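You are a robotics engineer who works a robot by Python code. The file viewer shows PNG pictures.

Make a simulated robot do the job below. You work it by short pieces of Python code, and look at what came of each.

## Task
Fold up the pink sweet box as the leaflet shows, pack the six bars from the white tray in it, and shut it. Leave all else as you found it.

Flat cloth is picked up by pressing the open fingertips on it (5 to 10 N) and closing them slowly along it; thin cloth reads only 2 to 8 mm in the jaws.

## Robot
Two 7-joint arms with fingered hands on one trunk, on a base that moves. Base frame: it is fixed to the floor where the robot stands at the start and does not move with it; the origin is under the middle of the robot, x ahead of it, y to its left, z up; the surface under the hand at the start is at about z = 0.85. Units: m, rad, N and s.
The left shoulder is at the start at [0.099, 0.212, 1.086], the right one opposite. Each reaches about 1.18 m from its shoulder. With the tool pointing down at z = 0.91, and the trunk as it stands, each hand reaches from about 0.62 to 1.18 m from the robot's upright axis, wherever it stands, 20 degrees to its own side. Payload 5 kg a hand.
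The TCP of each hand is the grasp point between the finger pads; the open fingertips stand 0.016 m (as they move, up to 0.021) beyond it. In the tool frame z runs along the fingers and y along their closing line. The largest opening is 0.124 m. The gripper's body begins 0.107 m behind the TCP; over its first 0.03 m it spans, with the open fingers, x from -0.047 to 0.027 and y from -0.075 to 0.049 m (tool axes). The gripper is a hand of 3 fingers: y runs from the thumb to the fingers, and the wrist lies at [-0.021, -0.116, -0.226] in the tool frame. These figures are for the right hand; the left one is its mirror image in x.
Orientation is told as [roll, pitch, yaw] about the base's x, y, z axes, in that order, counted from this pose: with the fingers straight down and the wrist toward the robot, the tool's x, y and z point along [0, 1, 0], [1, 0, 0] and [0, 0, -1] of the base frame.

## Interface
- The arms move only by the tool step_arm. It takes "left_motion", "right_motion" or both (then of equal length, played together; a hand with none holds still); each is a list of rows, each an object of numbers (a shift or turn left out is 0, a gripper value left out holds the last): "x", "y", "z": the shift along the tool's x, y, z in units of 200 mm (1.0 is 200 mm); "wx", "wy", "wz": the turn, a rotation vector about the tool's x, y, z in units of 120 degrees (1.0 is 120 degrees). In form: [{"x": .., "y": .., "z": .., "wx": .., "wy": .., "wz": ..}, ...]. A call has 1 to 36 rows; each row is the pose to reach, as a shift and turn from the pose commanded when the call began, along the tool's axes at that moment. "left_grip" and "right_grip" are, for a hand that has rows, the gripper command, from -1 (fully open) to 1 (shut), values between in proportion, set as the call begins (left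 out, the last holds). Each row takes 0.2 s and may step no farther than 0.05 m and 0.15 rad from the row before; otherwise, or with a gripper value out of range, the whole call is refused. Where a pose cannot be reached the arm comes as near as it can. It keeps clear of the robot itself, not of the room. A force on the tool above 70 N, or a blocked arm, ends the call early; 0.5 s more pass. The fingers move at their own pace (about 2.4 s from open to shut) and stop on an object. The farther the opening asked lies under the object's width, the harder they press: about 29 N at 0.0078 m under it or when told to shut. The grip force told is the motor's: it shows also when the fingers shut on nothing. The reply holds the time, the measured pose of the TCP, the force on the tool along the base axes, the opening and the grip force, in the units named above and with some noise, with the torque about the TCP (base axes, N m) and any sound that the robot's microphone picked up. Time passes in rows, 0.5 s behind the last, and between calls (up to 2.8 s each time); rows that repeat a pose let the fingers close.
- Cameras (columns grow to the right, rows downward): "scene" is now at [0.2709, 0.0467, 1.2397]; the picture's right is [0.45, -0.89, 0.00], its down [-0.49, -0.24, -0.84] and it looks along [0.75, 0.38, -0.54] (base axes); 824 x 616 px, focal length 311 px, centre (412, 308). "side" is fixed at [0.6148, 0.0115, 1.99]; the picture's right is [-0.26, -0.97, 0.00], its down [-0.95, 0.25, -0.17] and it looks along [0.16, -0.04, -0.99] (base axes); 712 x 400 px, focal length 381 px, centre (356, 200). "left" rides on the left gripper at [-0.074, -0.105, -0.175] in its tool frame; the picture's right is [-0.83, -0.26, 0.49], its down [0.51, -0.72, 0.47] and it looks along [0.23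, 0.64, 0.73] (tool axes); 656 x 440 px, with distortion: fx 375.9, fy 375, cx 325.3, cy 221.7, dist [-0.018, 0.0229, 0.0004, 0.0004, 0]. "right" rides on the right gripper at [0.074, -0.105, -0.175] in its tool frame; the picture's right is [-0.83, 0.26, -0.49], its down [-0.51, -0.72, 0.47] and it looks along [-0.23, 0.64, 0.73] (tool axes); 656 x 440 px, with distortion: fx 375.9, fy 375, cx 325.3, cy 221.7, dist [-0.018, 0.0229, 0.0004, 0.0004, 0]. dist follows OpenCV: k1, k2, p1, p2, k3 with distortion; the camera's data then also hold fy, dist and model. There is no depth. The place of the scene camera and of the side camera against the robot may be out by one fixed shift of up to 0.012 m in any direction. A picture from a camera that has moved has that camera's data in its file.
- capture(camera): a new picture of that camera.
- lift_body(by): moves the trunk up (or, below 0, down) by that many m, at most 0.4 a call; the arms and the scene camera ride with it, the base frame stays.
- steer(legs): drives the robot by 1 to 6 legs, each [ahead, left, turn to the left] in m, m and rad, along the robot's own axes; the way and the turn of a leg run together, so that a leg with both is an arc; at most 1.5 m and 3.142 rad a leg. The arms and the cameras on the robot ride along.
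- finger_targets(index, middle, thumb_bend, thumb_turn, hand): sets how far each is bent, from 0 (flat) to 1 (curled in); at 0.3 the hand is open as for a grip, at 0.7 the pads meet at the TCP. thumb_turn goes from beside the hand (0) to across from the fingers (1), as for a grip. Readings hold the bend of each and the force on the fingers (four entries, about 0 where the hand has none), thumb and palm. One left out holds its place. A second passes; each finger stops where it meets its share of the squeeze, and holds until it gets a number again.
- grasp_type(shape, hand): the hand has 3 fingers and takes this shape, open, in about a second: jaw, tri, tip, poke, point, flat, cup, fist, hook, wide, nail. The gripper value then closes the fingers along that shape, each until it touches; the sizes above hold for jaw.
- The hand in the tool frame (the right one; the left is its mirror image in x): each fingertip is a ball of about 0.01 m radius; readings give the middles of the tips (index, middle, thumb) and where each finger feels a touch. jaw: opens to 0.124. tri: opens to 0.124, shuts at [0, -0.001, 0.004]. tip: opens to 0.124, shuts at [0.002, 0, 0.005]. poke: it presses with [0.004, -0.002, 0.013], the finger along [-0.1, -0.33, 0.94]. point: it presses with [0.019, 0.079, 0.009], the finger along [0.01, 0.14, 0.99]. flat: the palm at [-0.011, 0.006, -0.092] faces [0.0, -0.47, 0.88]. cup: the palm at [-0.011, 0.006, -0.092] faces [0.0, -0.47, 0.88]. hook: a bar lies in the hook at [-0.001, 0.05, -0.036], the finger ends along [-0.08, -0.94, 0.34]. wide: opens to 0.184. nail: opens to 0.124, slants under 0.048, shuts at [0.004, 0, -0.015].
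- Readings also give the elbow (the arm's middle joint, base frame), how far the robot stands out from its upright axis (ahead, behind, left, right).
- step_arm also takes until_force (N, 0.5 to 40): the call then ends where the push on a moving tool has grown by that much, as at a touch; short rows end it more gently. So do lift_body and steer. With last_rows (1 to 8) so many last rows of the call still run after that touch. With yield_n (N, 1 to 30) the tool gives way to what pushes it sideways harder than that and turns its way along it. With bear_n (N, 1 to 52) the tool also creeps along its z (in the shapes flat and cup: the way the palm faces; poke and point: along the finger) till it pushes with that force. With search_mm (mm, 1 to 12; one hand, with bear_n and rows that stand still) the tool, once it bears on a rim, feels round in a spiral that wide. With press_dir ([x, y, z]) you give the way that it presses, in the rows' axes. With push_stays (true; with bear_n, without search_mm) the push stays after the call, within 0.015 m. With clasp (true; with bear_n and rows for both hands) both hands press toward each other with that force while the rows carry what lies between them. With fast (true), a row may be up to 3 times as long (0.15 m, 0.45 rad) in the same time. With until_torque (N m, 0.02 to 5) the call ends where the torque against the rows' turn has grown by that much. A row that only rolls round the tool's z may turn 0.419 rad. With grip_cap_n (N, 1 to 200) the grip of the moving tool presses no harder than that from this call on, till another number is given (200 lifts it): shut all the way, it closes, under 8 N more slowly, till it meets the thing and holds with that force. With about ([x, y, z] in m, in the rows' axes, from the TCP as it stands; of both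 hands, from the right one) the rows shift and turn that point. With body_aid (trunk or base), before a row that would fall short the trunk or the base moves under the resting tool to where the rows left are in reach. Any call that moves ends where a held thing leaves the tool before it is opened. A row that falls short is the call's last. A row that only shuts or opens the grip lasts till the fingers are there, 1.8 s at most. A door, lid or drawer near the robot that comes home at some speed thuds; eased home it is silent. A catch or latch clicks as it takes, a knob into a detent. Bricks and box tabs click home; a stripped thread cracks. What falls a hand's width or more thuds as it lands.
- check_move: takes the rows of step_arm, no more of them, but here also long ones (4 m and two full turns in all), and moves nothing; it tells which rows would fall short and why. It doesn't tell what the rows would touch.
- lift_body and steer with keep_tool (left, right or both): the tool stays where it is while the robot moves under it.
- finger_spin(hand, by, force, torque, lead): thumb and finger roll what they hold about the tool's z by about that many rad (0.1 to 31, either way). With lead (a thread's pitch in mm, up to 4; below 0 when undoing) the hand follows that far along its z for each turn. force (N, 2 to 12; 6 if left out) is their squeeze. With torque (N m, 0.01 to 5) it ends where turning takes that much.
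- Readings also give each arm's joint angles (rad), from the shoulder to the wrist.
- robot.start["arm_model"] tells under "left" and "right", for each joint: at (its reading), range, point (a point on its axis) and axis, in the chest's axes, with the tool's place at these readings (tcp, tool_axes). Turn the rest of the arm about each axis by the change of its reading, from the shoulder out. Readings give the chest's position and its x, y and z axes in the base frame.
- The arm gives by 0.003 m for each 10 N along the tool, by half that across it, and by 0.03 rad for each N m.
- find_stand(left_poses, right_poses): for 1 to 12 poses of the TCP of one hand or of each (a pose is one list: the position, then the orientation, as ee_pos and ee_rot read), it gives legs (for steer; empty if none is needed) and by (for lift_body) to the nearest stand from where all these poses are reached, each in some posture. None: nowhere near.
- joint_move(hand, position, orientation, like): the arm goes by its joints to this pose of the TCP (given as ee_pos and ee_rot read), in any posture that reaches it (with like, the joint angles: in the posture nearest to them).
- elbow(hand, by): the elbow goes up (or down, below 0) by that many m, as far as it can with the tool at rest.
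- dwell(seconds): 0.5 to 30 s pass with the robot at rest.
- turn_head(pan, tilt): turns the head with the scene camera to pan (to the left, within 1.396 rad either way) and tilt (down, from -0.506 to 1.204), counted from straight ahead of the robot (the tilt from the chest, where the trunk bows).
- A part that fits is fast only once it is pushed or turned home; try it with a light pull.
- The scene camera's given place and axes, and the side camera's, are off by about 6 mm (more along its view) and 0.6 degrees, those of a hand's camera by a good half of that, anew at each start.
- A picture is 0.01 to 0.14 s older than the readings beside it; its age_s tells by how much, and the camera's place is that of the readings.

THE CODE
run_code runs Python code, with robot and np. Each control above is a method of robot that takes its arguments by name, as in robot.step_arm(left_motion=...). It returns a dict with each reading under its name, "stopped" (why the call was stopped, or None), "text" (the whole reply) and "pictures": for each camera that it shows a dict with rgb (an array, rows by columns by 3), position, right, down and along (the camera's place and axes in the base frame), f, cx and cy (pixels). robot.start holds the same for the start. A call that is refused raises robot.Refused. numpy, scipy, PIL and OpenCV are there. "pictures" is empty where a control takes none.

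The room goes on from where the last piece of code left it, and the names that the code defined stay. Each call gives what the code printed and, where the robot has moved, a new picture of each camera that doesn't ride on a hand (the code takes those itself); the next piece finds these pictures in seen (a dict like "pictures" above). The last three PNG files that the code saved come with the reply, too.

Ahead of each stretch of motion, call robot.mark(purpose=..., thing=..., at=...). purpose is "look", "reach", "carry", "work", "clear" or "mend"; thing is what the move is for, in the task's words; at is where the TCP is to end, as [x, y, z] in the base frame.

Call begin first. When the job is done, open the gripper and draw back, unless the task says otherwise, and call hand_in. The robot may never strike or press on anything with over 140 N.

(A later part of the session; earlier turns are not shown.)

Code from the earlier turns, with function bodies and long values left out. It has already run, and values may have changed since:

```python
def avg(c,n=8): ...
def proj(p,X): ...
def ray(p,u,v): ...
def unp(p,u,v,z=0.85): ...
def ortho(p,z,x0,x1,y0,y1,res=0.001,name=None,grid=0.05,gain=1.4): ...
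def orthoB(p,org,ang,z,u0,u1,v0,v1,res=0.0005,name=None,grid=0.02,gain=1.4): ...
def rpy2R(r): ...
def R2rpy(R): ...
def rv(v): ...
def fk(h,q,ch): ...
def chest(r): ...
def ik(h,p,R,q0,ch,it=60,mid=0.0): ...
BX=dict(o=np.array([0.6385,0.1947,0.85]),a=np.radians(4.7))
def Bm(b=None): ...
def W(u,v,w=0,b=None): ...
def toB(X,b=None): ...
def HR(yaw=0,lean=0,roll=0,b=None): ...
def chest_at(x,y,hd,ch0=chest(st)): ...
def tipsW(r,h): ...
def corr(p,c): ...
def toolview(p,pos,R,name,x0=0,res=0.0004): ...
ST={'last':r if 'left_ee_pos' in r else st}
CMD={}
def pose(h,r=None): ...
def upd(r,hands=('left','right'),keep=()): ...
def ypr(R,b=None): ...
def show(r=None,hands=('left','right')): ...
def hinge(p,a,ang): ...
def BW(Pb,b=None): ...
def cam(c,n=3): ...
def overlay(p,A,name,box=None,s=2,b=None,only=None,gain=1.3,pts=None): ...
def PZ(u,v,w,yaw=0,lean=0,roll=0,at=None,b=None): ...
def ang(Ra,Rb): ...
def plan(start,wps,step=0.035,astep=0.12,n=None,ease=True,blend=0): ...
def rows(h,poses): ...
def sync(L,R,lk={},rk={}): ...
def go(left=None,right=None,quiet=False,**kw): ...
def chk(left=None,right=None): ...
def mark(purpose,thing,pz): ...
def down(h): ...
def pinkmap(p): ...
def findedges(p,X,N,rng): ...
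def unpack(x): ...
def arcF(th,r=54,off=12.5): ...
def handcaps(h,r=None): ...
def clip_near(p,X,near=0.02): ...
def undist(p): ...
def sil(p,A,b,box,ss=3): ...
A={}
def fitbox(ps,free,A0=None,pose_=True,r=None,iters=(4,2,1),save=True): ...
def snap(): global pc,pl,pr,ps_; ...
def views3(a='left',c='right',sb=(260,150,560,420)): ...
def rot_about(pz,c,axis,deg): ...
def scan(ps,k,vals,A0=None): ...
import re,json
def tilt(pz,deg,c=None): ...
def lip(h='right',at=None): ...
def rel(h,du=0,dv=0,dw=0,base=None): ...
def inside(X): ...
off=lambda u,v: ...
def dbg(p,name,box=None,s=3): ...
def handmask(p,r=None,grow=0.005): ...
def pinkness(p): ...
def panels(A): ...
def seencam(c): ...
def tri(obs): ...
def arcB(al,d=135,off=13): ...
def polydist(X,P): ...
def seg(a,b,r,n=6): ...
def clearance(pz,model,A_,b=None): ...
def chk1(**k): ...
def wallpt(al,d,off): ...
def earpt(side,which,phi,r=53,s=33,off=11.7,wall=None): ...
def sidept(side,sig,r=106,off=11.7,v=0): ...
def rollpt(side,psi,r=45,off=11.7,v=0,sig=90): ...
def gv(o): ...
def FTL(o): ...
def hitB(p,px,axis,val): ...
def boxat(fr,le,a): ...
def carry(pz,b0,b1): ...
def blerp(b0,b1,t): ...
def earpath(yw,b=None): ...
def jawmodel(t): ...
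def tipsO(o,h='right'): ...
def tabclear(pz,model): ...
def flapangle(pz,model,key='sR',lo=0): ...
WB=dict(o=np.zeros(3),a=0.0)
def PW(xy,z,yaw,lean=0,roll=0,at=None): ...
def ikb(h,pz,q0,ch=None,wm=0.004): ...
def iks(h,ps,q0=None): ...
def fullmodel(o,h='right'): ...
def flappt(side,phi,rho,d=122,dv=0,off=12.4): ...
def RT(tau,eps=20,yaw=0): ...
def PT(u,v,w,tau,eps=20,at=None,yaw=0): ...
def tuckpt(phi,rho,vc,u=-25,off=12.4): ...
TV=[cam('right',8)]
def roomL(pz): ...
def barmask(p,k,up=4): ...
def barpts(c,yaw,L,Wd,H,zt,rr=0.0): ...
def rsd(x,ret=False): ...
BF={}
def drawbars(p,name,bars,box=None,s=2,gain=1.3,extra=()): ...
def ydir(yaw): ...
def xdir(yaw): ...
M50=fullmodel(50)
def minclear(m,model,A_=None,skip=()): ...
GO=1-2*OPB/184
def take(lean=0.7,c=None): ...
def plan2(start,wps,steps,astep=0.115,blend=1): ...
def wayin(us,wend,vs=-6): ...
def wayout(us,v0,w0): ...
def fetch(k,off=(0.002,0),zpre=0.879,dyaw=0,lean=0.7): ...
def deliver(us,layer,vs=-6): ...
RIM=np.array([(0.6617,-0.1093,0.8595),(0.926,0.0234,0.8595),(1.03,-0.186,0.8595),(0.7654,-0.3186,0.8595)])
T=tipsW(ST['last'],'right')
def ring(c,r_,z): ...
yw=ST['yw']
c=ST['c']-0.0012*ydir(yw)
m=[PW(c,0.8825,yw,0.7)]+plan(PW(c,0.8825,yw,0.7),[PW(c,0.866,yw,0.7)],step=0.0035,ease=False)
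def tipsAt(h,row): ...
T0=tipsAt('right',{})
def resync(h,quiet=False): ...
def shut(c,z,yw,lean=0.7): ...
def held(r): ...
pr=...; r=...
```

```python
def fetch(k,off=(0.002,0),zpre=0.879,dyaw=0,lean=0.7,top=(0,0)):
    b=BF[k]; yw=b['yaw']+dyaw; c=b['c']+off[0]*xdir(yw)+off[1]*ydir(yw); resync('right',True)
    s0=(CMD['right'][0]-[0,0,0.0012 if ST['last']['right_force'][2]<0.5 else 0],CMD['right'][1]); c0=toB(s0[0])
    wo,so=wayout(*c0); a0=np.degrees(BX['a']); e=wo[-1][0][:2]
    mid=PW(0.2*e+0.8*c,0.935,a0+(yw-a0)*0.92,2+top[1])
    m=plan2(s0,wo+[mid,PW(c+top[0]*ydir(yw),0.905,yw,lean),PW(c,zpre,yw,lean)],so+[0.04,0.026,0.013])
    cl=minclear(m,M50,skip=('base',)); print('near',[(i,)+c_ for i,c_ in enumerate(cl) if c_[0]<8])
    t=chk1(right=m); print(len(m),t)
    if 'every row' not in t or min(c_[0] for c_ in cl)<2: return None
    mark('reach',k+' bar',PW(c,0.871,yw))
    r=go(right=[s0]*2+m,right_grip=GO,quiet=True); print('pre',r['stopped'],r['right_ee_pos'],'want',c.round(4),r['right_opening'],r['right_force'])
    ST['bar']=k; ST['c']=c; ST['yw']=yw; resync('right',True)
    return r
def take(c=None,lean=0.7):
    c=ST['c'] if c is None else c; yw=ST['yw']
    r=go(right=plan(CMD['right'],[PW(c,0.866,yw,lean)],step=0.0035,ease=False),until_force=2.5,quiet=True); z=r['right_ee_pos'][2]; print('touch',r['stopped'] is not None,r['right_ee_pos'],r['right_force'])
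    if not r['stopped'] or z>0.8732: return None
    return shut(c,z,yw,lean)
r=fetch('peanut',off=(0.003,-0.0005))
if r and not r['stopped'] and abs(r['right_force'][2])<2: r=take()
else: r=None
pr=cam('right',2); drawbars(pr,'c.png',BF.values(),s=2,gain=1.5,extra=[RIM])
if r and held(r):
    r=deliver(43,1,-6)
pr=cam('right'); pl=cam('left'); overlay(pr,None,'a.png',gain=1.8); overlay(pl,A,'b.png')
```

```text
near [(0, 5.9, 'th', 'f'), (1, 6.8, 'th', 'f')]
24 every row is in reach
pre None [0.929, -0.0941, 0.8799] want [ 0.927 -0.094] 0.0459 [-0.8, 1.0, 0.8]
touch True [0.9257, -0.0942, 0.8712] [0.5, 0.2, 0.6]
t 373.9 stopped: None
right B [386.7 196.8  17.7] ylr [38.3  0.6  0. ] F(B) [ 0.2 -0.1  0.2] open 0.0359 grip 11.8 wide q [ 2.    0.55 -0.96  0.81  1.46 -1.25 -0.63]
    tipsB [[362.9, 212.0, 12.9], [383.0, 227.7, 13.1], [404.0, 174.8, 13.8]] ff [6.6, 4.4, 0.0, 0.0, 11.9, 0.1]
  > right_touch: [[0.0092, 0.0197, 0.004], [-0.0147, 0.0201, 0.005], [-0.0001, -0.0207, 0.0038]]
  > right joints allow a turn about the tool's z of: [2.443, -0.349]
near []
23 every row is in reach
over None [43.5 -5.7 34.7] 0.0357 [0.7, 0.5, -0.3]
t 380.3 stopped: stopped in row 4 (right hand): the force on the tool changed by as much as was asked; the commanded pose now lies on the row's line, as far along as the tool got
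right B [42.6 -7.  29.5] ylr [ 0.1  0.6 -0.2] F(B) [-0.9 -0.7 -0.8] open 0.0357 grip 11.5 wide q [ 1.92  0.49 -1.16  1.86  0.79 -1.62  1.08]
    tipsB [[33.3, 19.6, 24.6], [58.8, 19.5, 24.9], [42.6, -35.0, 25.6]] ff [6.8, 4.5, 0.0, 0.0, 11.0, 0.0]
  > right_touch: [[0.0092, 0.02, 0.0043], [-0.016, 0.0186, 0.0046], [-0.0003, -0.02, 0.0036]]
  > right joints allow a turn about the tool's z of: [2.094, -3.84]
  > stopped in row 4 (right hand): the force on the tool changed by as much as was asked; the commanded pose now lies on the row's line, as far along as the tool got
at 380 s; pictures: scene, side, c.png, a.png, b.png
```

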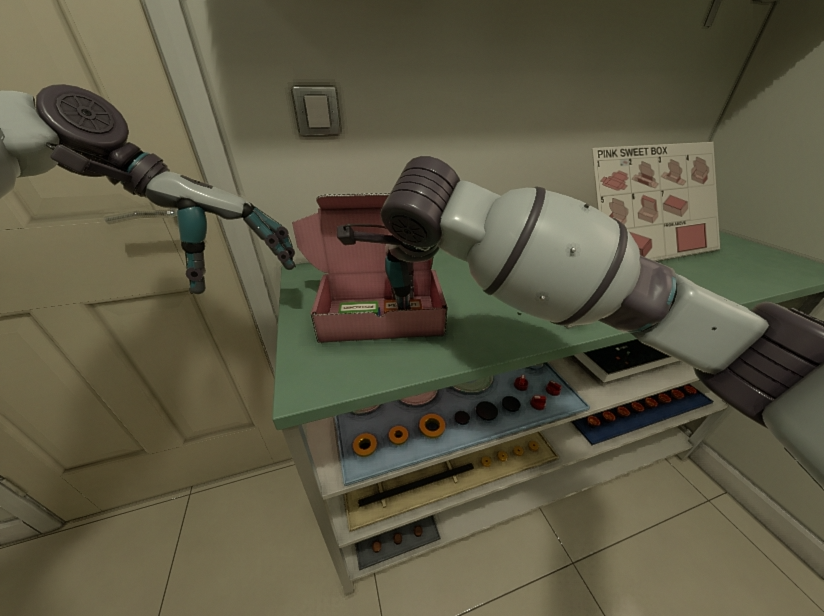

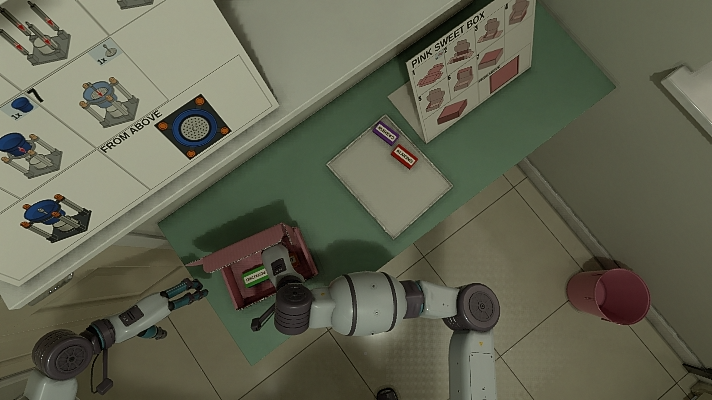

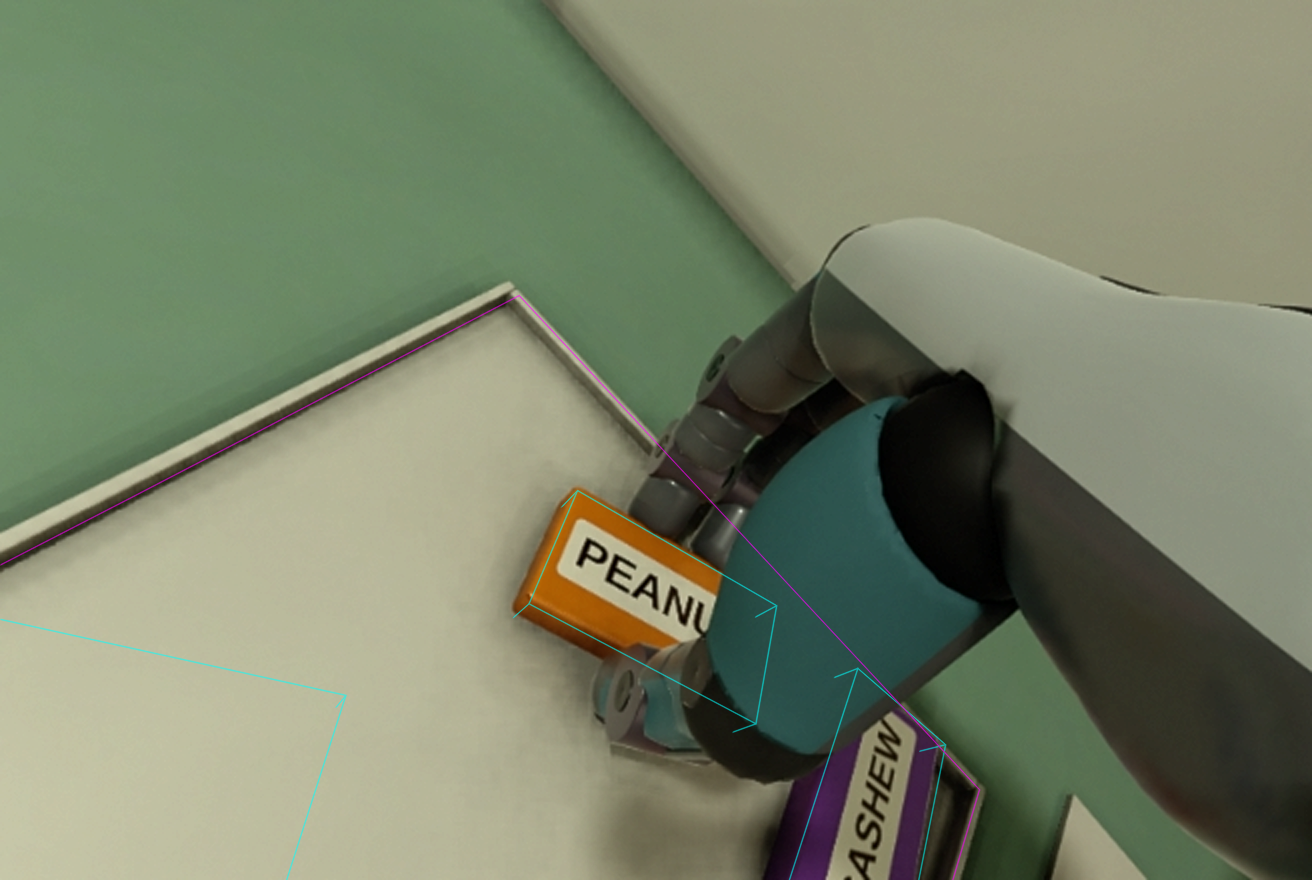

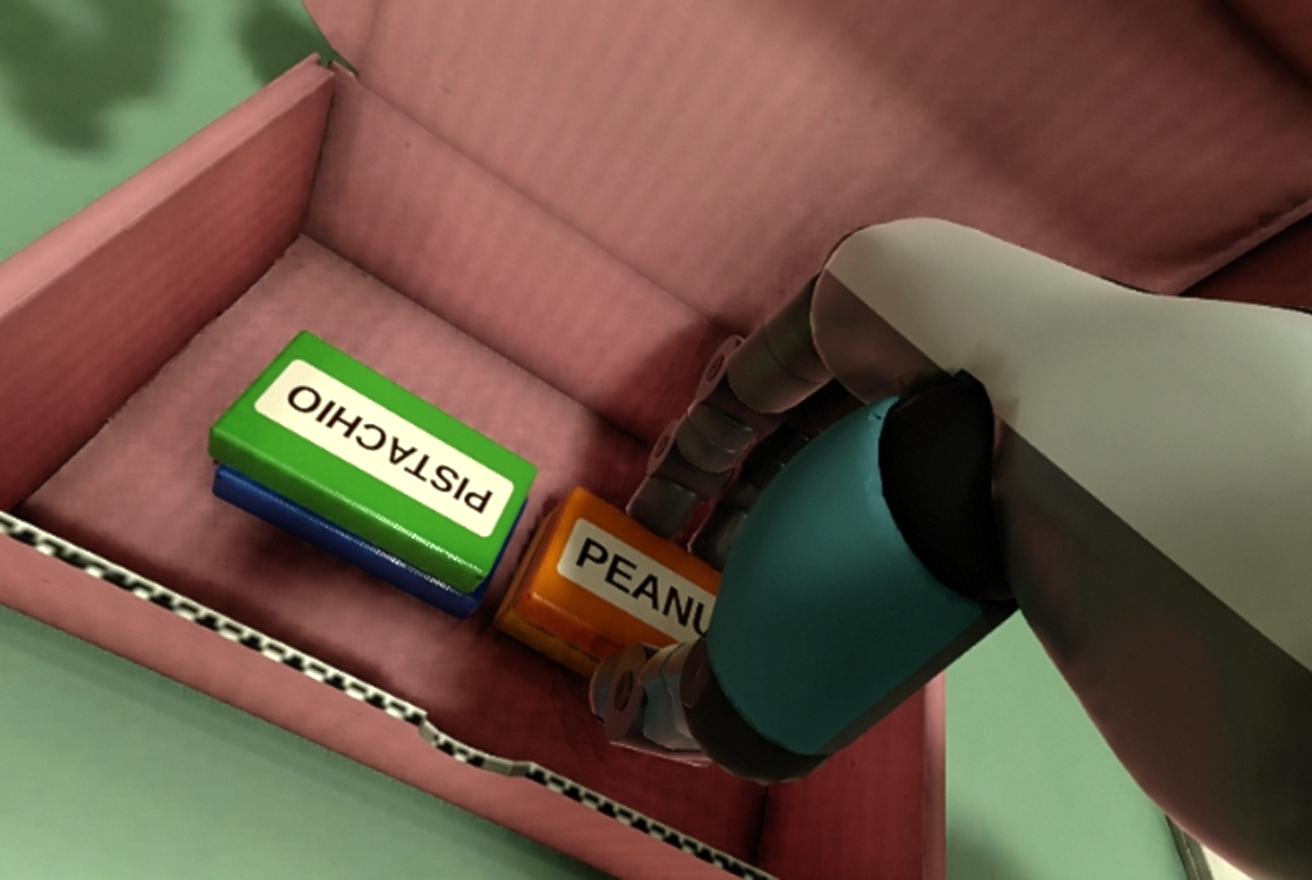

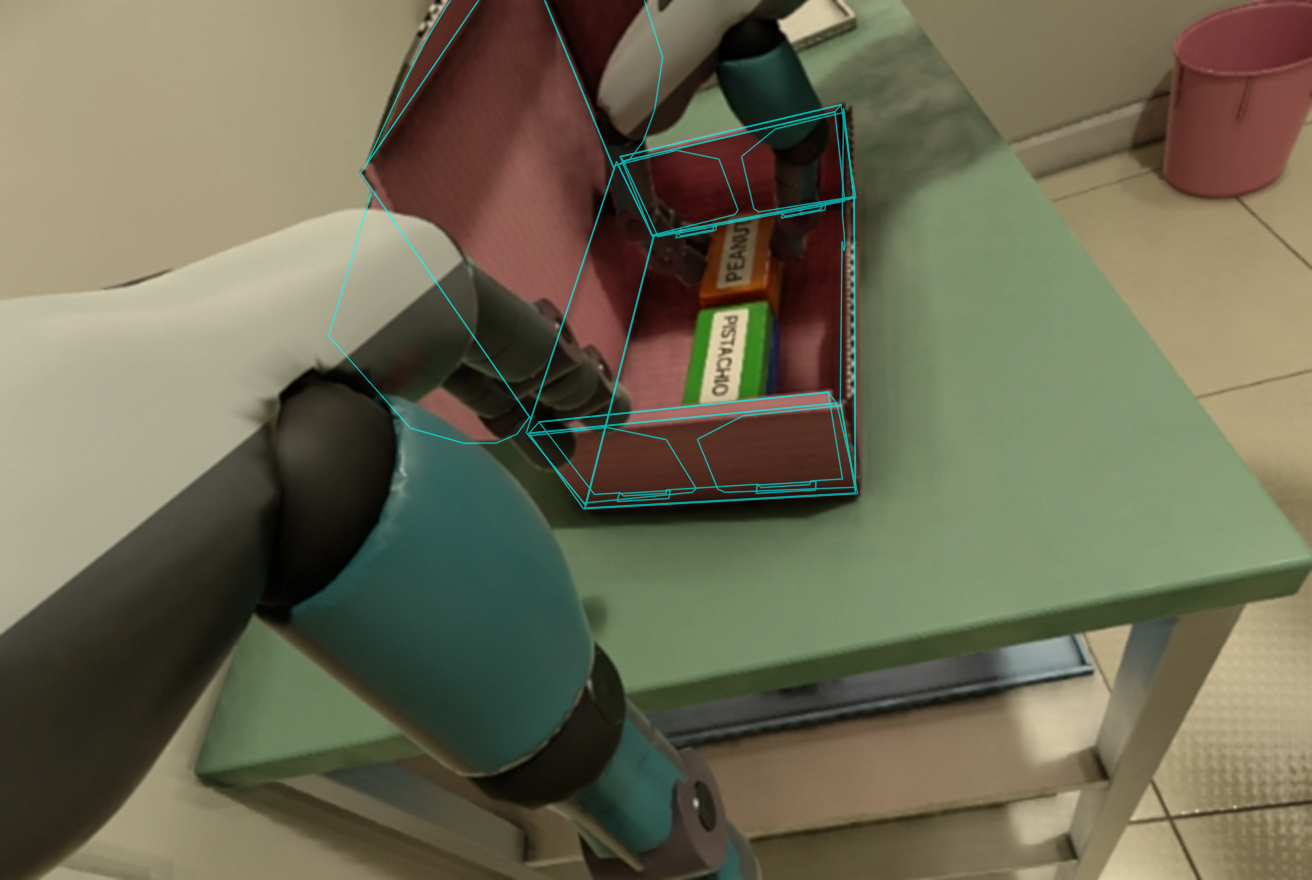

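```python
r=fetch('almond',off=(0.003,-0.0015),zpre=0.882,top=(-0.002,3))
pr=cam('right',6); T=tipsW(ST['last'],'right')
drawbars(pr,'a.png',[BF['almond'],BF['cashew']],s=3,box=(60,60,520,440),gain=1.6,extra=[RIM]+[ring(t_,0.0087,0.8595) for t_ in T])
pl=cam('left'); overlay(pl,A,'b.png'); TV.append(pr)
```

```text
near [(0, 6.4, 'th', 'f'), (1, 7.2, 'th', 'f')]
24 every row is in reach
pre None [0.8902, -0.2034, 0.8818] want [ 0.89  -0.202] 0.0457 [0.2, 0.4, -1.1]
at 386 s; pictures: scene, side, a.png, b.png
```

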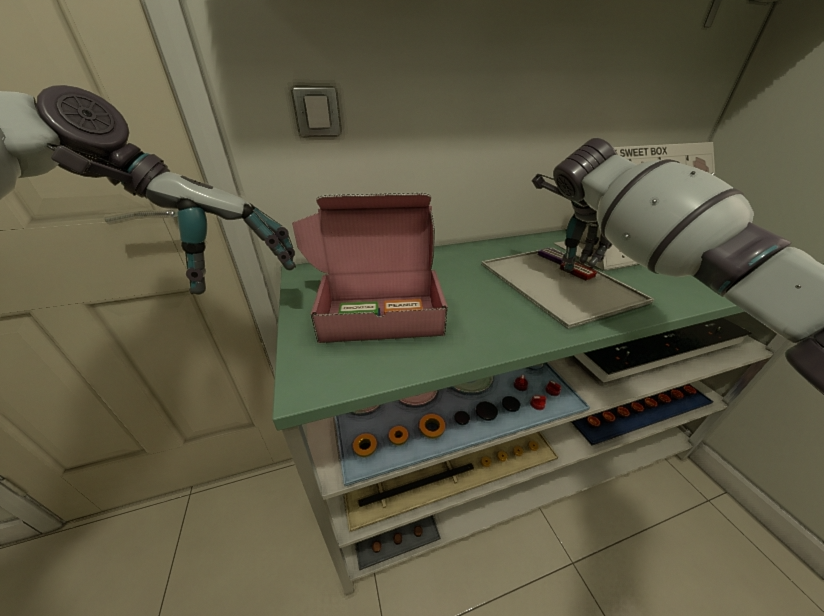

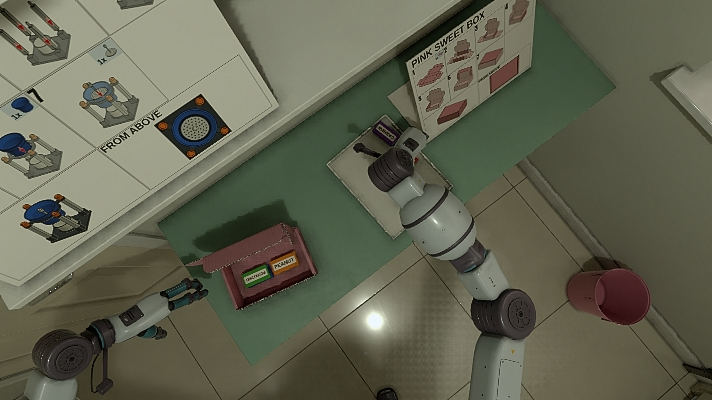

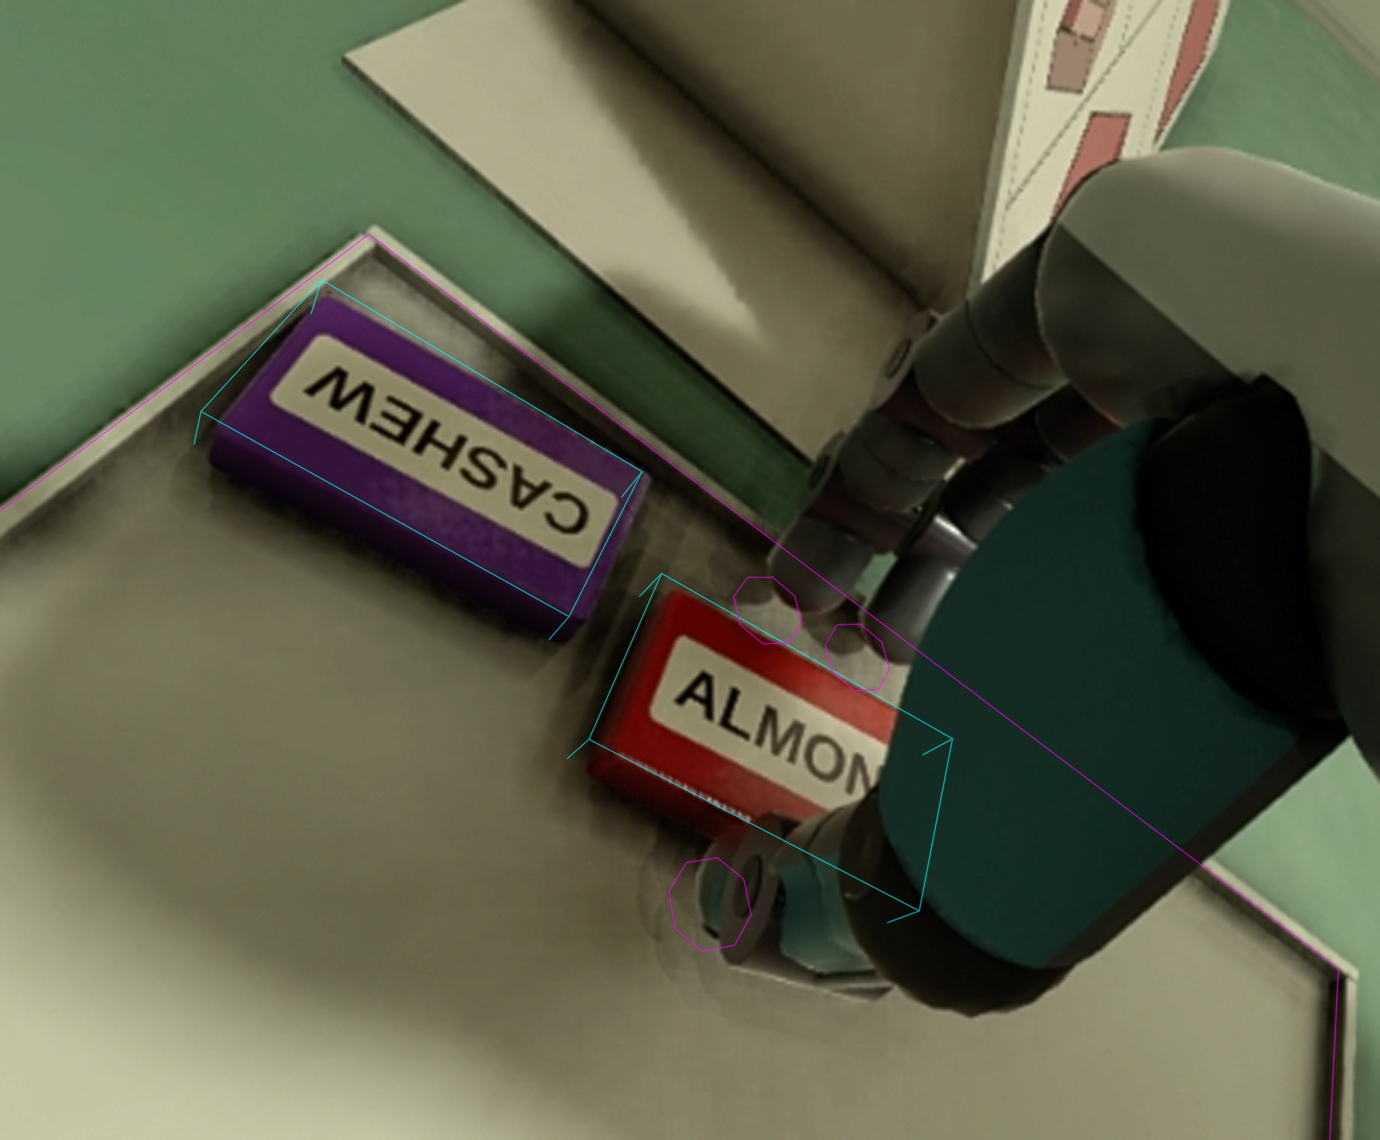

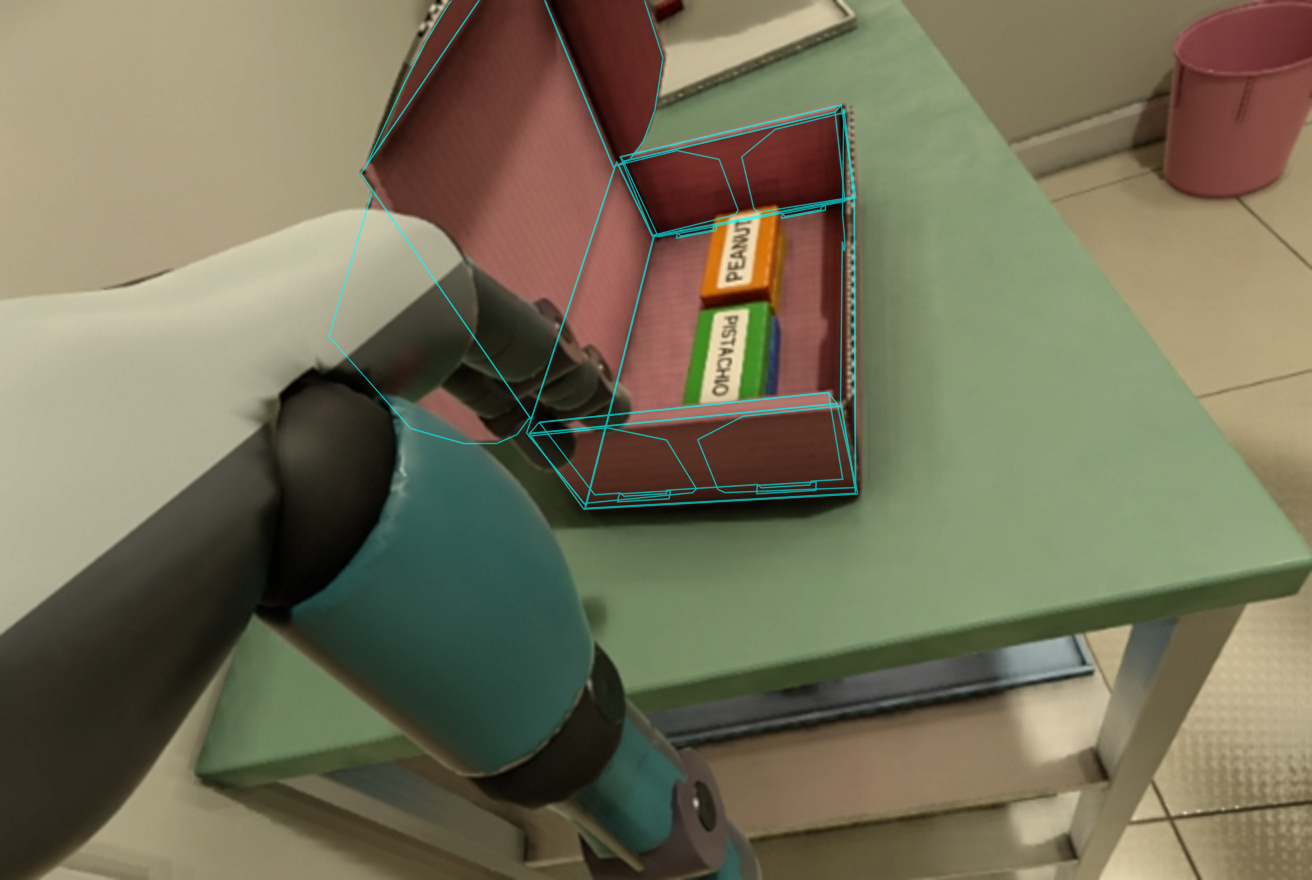

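```python
for k,dx,dy in (('almond',-0.004,-0.001),('cashew',-0.003,-0.0015)):
    b=BF[k]; b['c']=b['c']+dx*xdir(b['yaw'])+dy*ydir(b['yaw'])
drawbars(TV[-1],'d.png',[BF['almond'],BF['cashew']],s=3,box=(60,60,520,440),gain=1.6,extra=[RIM])
b=BF['almond']; c=b['c']+0.0025*xdir(b['yaw'])-0.0012*ydir(b['yaw'])
mark('reach','almond bar',PW(c,0.871,b['yaw']))
r=take(c)
pr=cam('right',4); TV.append(pr); ortho(pr,0.8595,0.90,1.05,-0.25,-0.11,res=0.00013,name='c.png',gain=1.7,grid=0.02)
if r and held(r):
    r=deliver(-42.5,2,-6.5)
pr=cam('right'); pl=cam('left'); overlay(pr,None,'a.png',gain=1.8); overlay(pl,A,'b.png')
```

```text
touch True [0.8872, -0.2027, 0.8736] [-0.8, 0.1, 0.5]
at 388 s; pictures: scene, side, c.png, a.png, b.png
```

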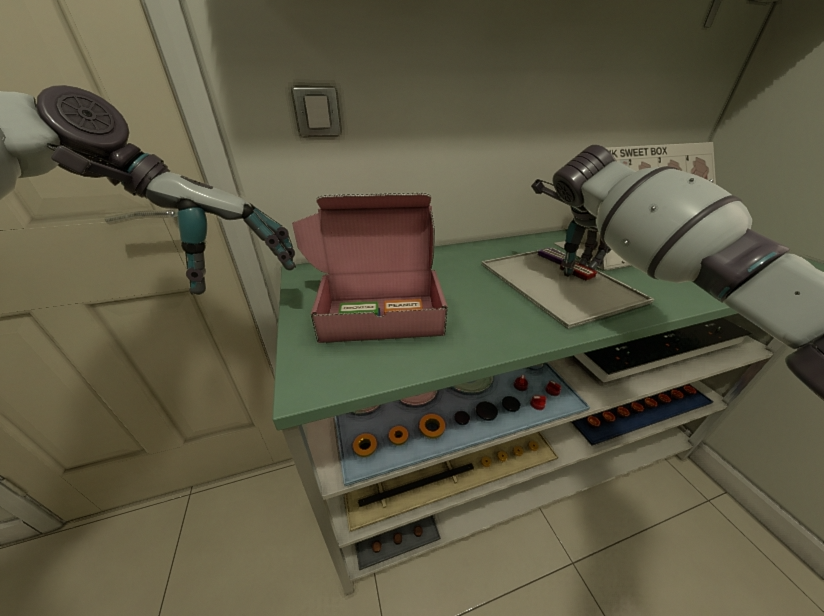

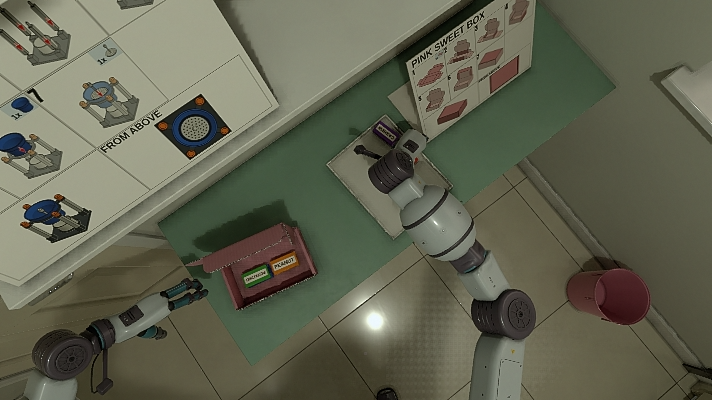

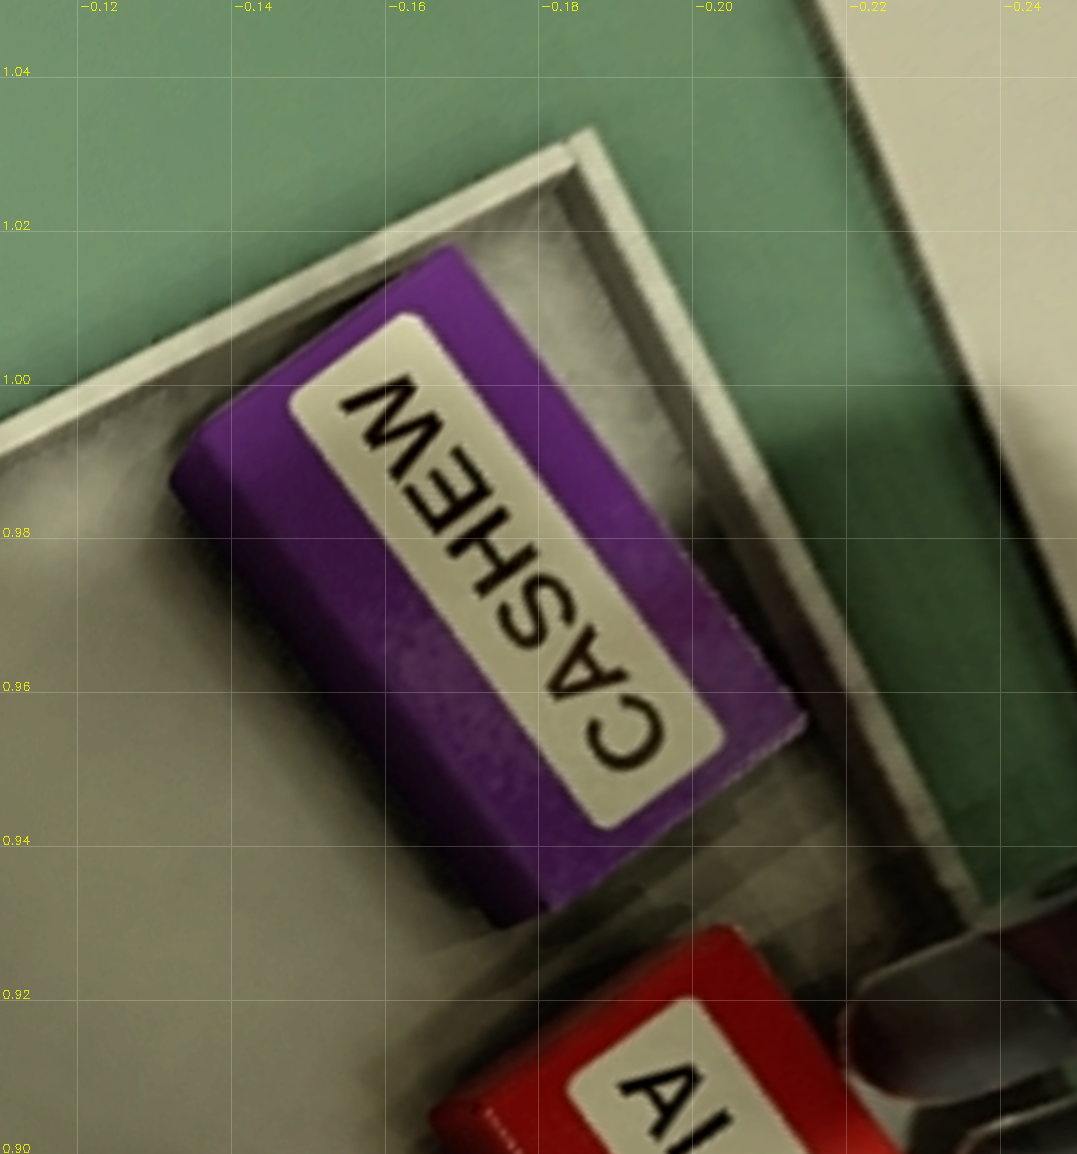

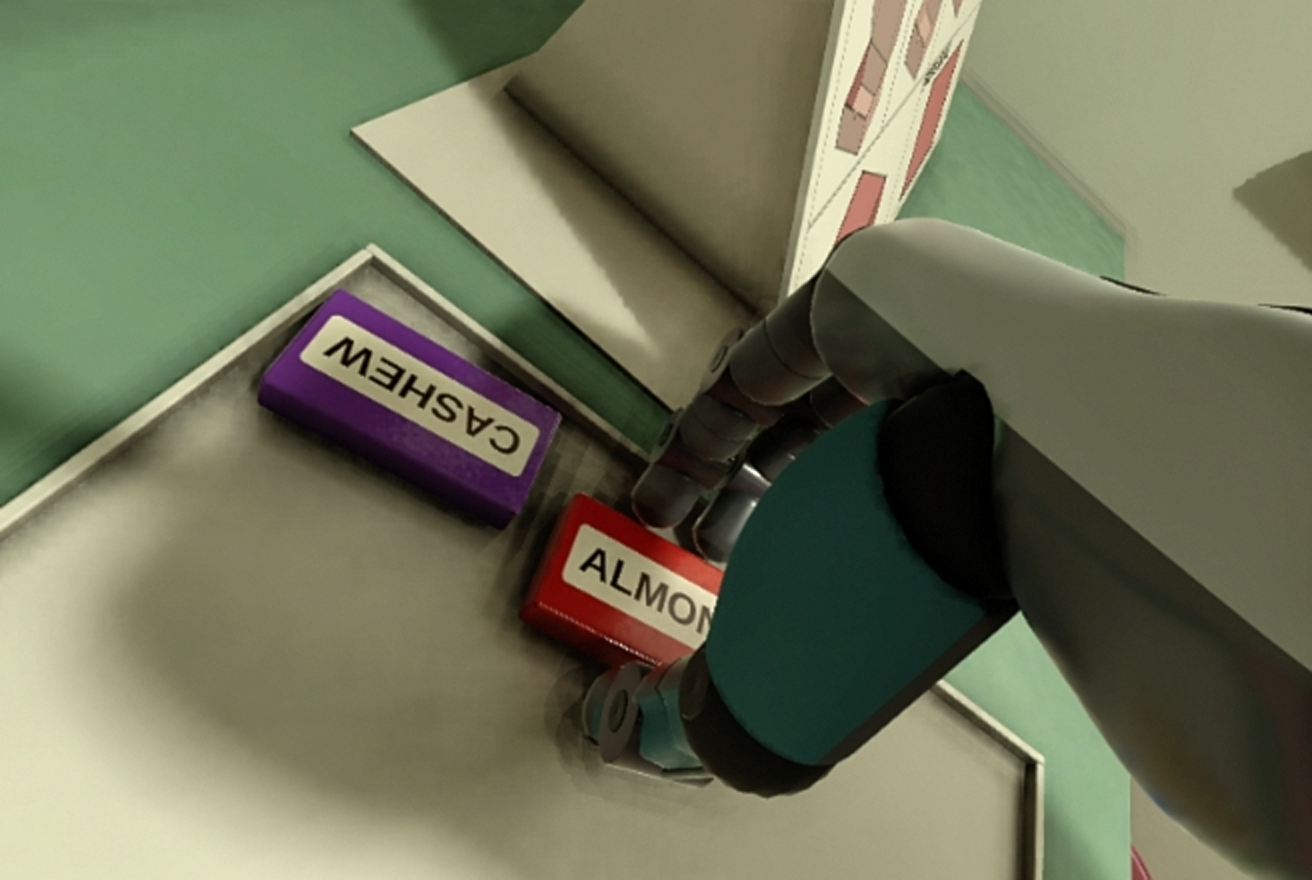

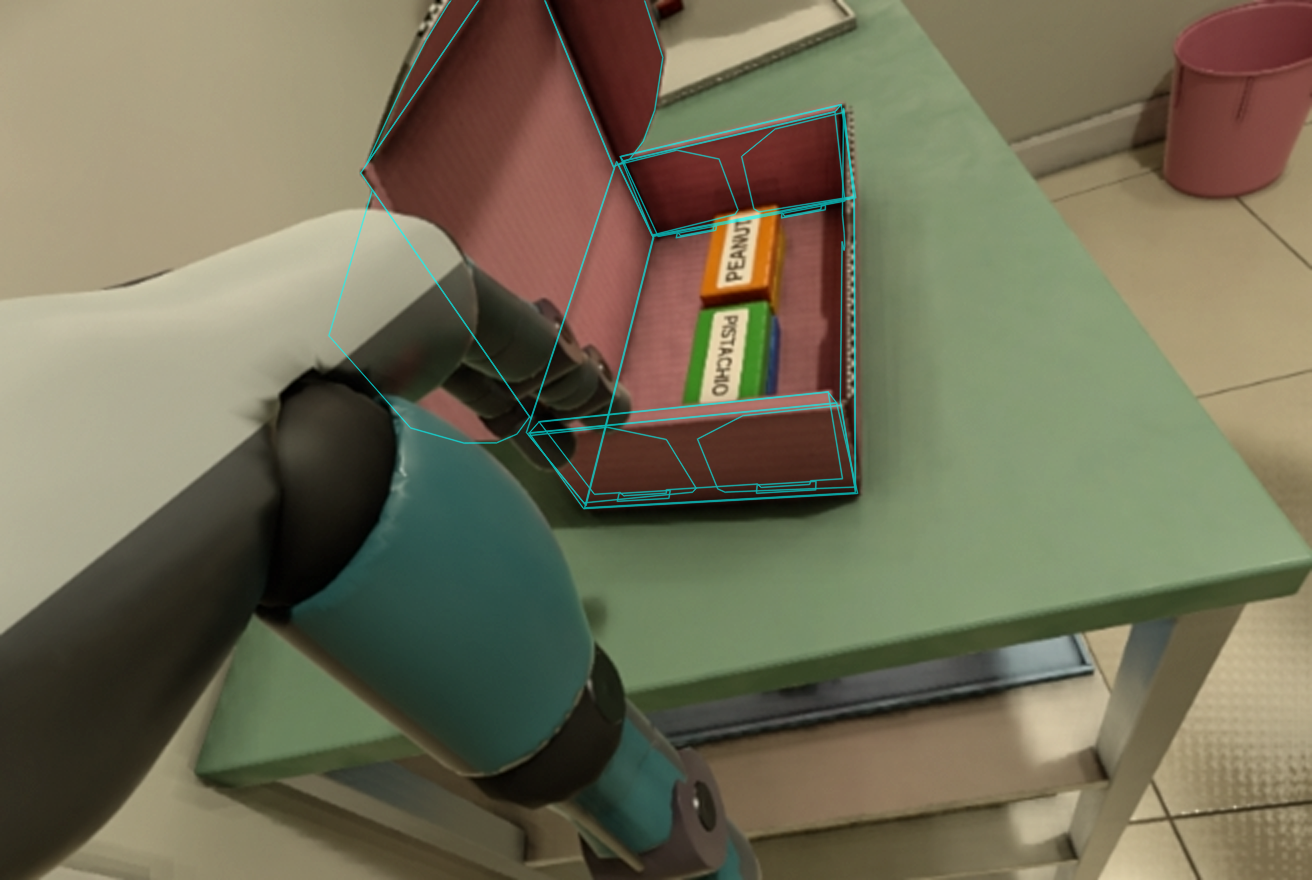

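```python
r=ST['last']; print(r.get('right_touch'),r['right_finger forces'],r['right_fingertips'])
resync('right'); yw=ST['yw']; c=c-0.003*ydir(yw)
mark('reach','almond bar',PW(c,0.871,yw))
r=go(right=[PW(c,0.8735,yw,0.7),PW(c,0.870,yw,0.7),PW(c,0.867,yw,0.7)],until_force=2.5,quiet=True); z=r['right_ee_pos'][2]; print('touch',r['stopped'] is not None,r['right_ee_pos'],r['right_force'],r.get('right_touch'))
if r['stopped'] and z<0.8725:
    r=shut(c,z,yw)
    pr=cam('right',2); drawbars(pr,'c.png',[BF['almond'],BF['cashew']],s=3,box=(60,60,520,440),gain=1.6,extra=[RIM])
    if held(r): r=deliver(-42.5,2,-6.5)
pr=cam('right'); pl=cam('left'); overlay(pr,None,'a.png',gain=1.8); overlay(pl,A,'b.png')
```

```text
None [0.0, 0.0, 0.1, 0.0, 0.1, 0.0] [[0.0083, 0.0315, 0.0044], [-0.0159, 0.0326, 0.0052], [0.0, -0.0338, 0.0039]]
right cmd [488.6 141.3  17.6] [-64.5   0.7   0. ] meas [487.4 141.2  20. ] [-64.5   0.7   0.1]
touch True [0.8841, -0.2031, 0.8726] [0.6, -0.4, 0.5] None
at 389 s; pictures: scene, side, a.png, b.png
```

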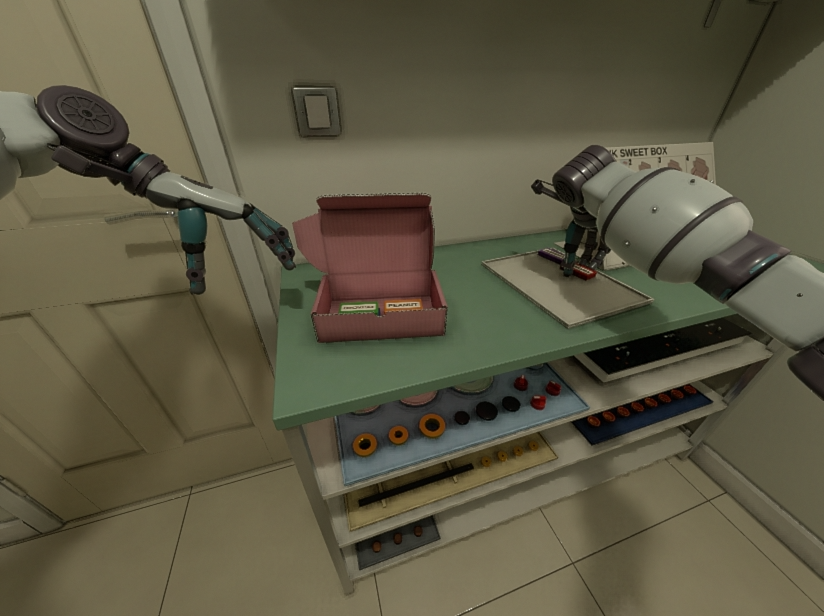

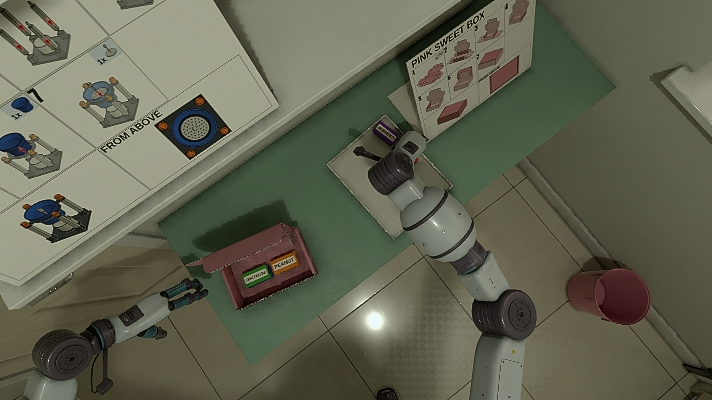

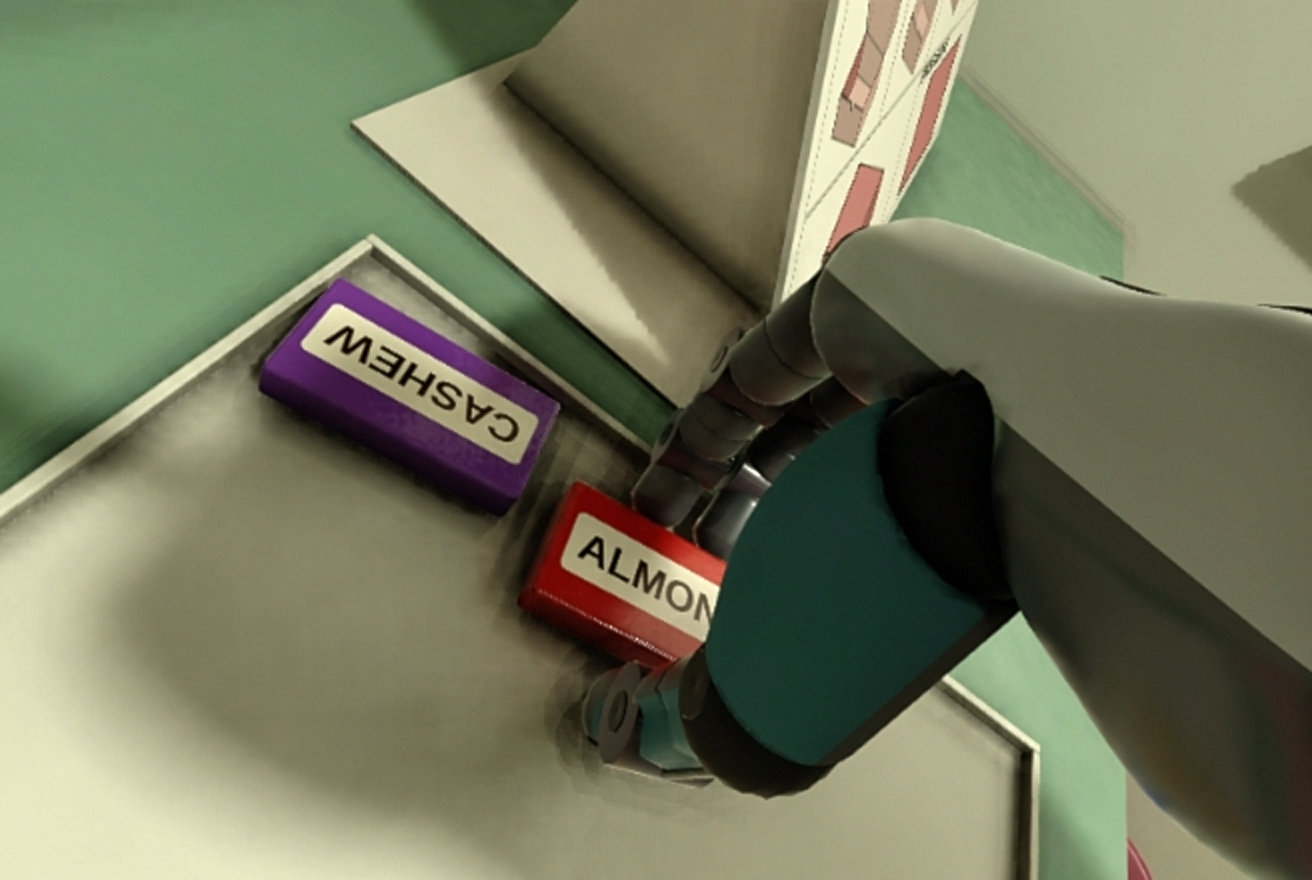

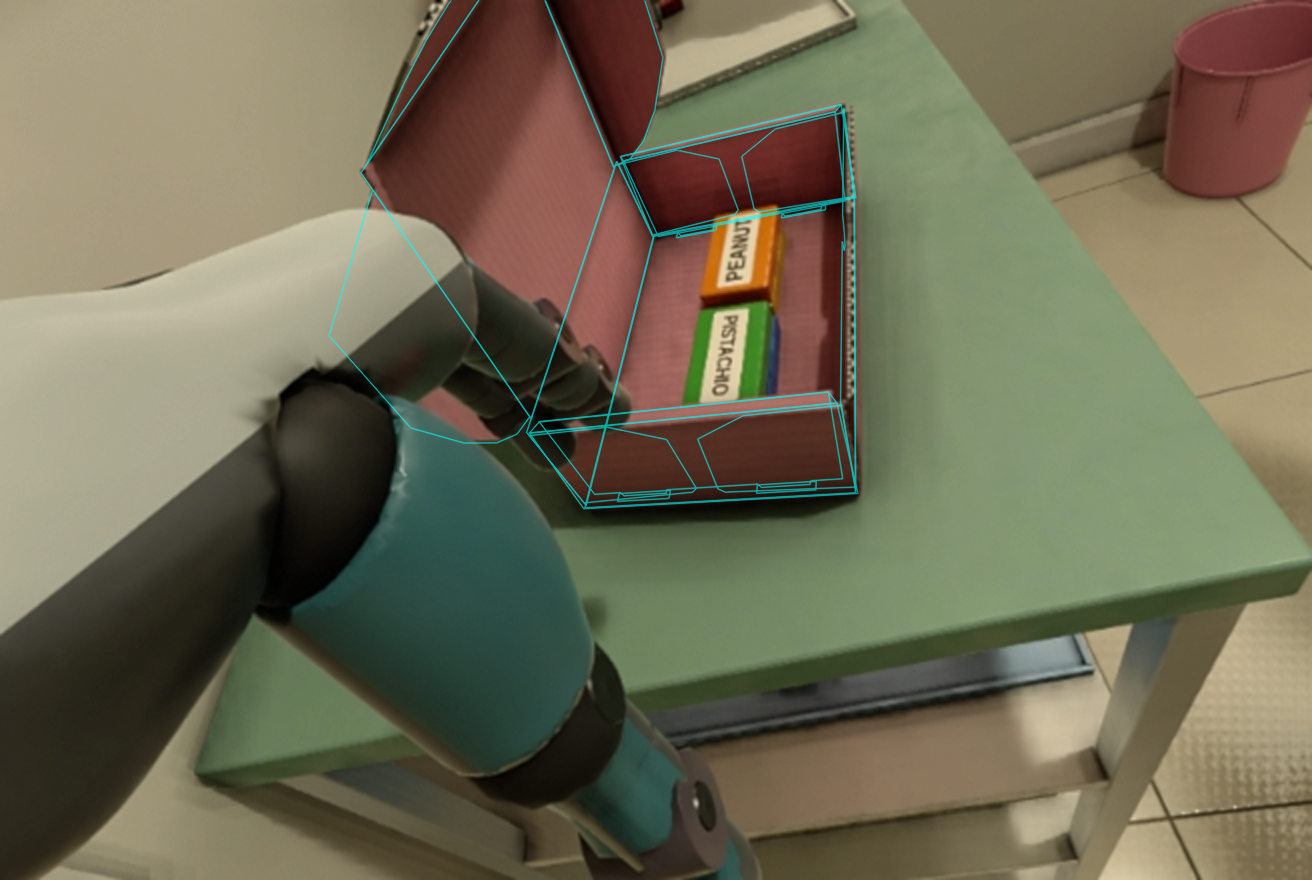

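```python
resync('right'); print(CMD['right'][0])
r=shut(c,CMD['right'][0][2]+0.0003,yw)
pr=cam('right',2); drawbars(pr,'c.png',[BF['almond'],BF['cashew']],s=3,box=(60,60,520,440),gain=1.6,extra=[RIM])
if held(r) and r['right_opening']>0.0322: r=deliver(-42.5,2,-6.5)
pr=cam('right'); pl=cam('left'); overlay(pr,None,'a.png',gain=1.8); overlay(pl,A,'b.png')
```

```text
right cmd [486.2 138.5  17.9] [-64.5   0.7  -0. ] meas [487.2 138.   19. ] [-64.5   0.7   0.1]
[ 0.884 -0.202  0.872]
t 389.8 stopped: None
right B [485.8 139.2  18.2] ylr [-64.5   0.7   0.1] F(B) [-1.1 -0.7  1.9] open 0.0351 grip 11.7 wide q [ 1.95  0.65 -1.05  1.19  0.58 -1.71  1.35]
    tipsB [[506.2, 159.1, 14.1], [517.6, 136.4, 13.6], [459.8, 126.8, 13.8]] ff [5.3, 3.1, 0.0, 0.0, 10.8, 0.0]
  > right_touch: [[0.0096, 0.02, 0.0052], [-0.0164, 0.0196, 0.0049], [0.0005, -0.0233, 0.0063]]
  > right joints allow a turn about the tool's z of: [1.047, -2.269]
near []
25 every row is in reach
over None [-42.1  -5.5  46.9] 0.0346 [-0.7, 0.6, 0.3]
t 396.4 stopped: stopped in row 3 (right hand): the force on the tool changed by as much as was asked; the commanded pose now lies on the row's line, as far along as the tool got
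right B [-41.4  -5.8  43.5] ylr [0.  0.7 0.2] F(B) [ 0.5 -0.6  0.5] open 0.0346 grip 12.7 wide q [ 1.94  0.33 -1.17  1.79  0.75 -1.68  1.14]
    tipsB [[-50.7, 21.1, 39.5], [-26.5, 20.9, 38.5], [-41.5, -34.7, 39.0]] ff [6.7, 4.8, 0.0, 0.1, 11.3, 0.1]
  > right_touch: [[0.0089, 0.0202, 0.0052], [-0.0148, 0.0188, 0.0047], [0.0002, -0.0207, 0.0043]]
  > right joints allow a turn about the tool's z of: [2.094, -3.84]
  > stopped in row 3 (right hand): the force on the tool changed by as much as was asked; the commanded pose now lies on the row's line, as far along as the tool got
at 396 s; pictures: scene, side, c.png, a.png, b.png
```

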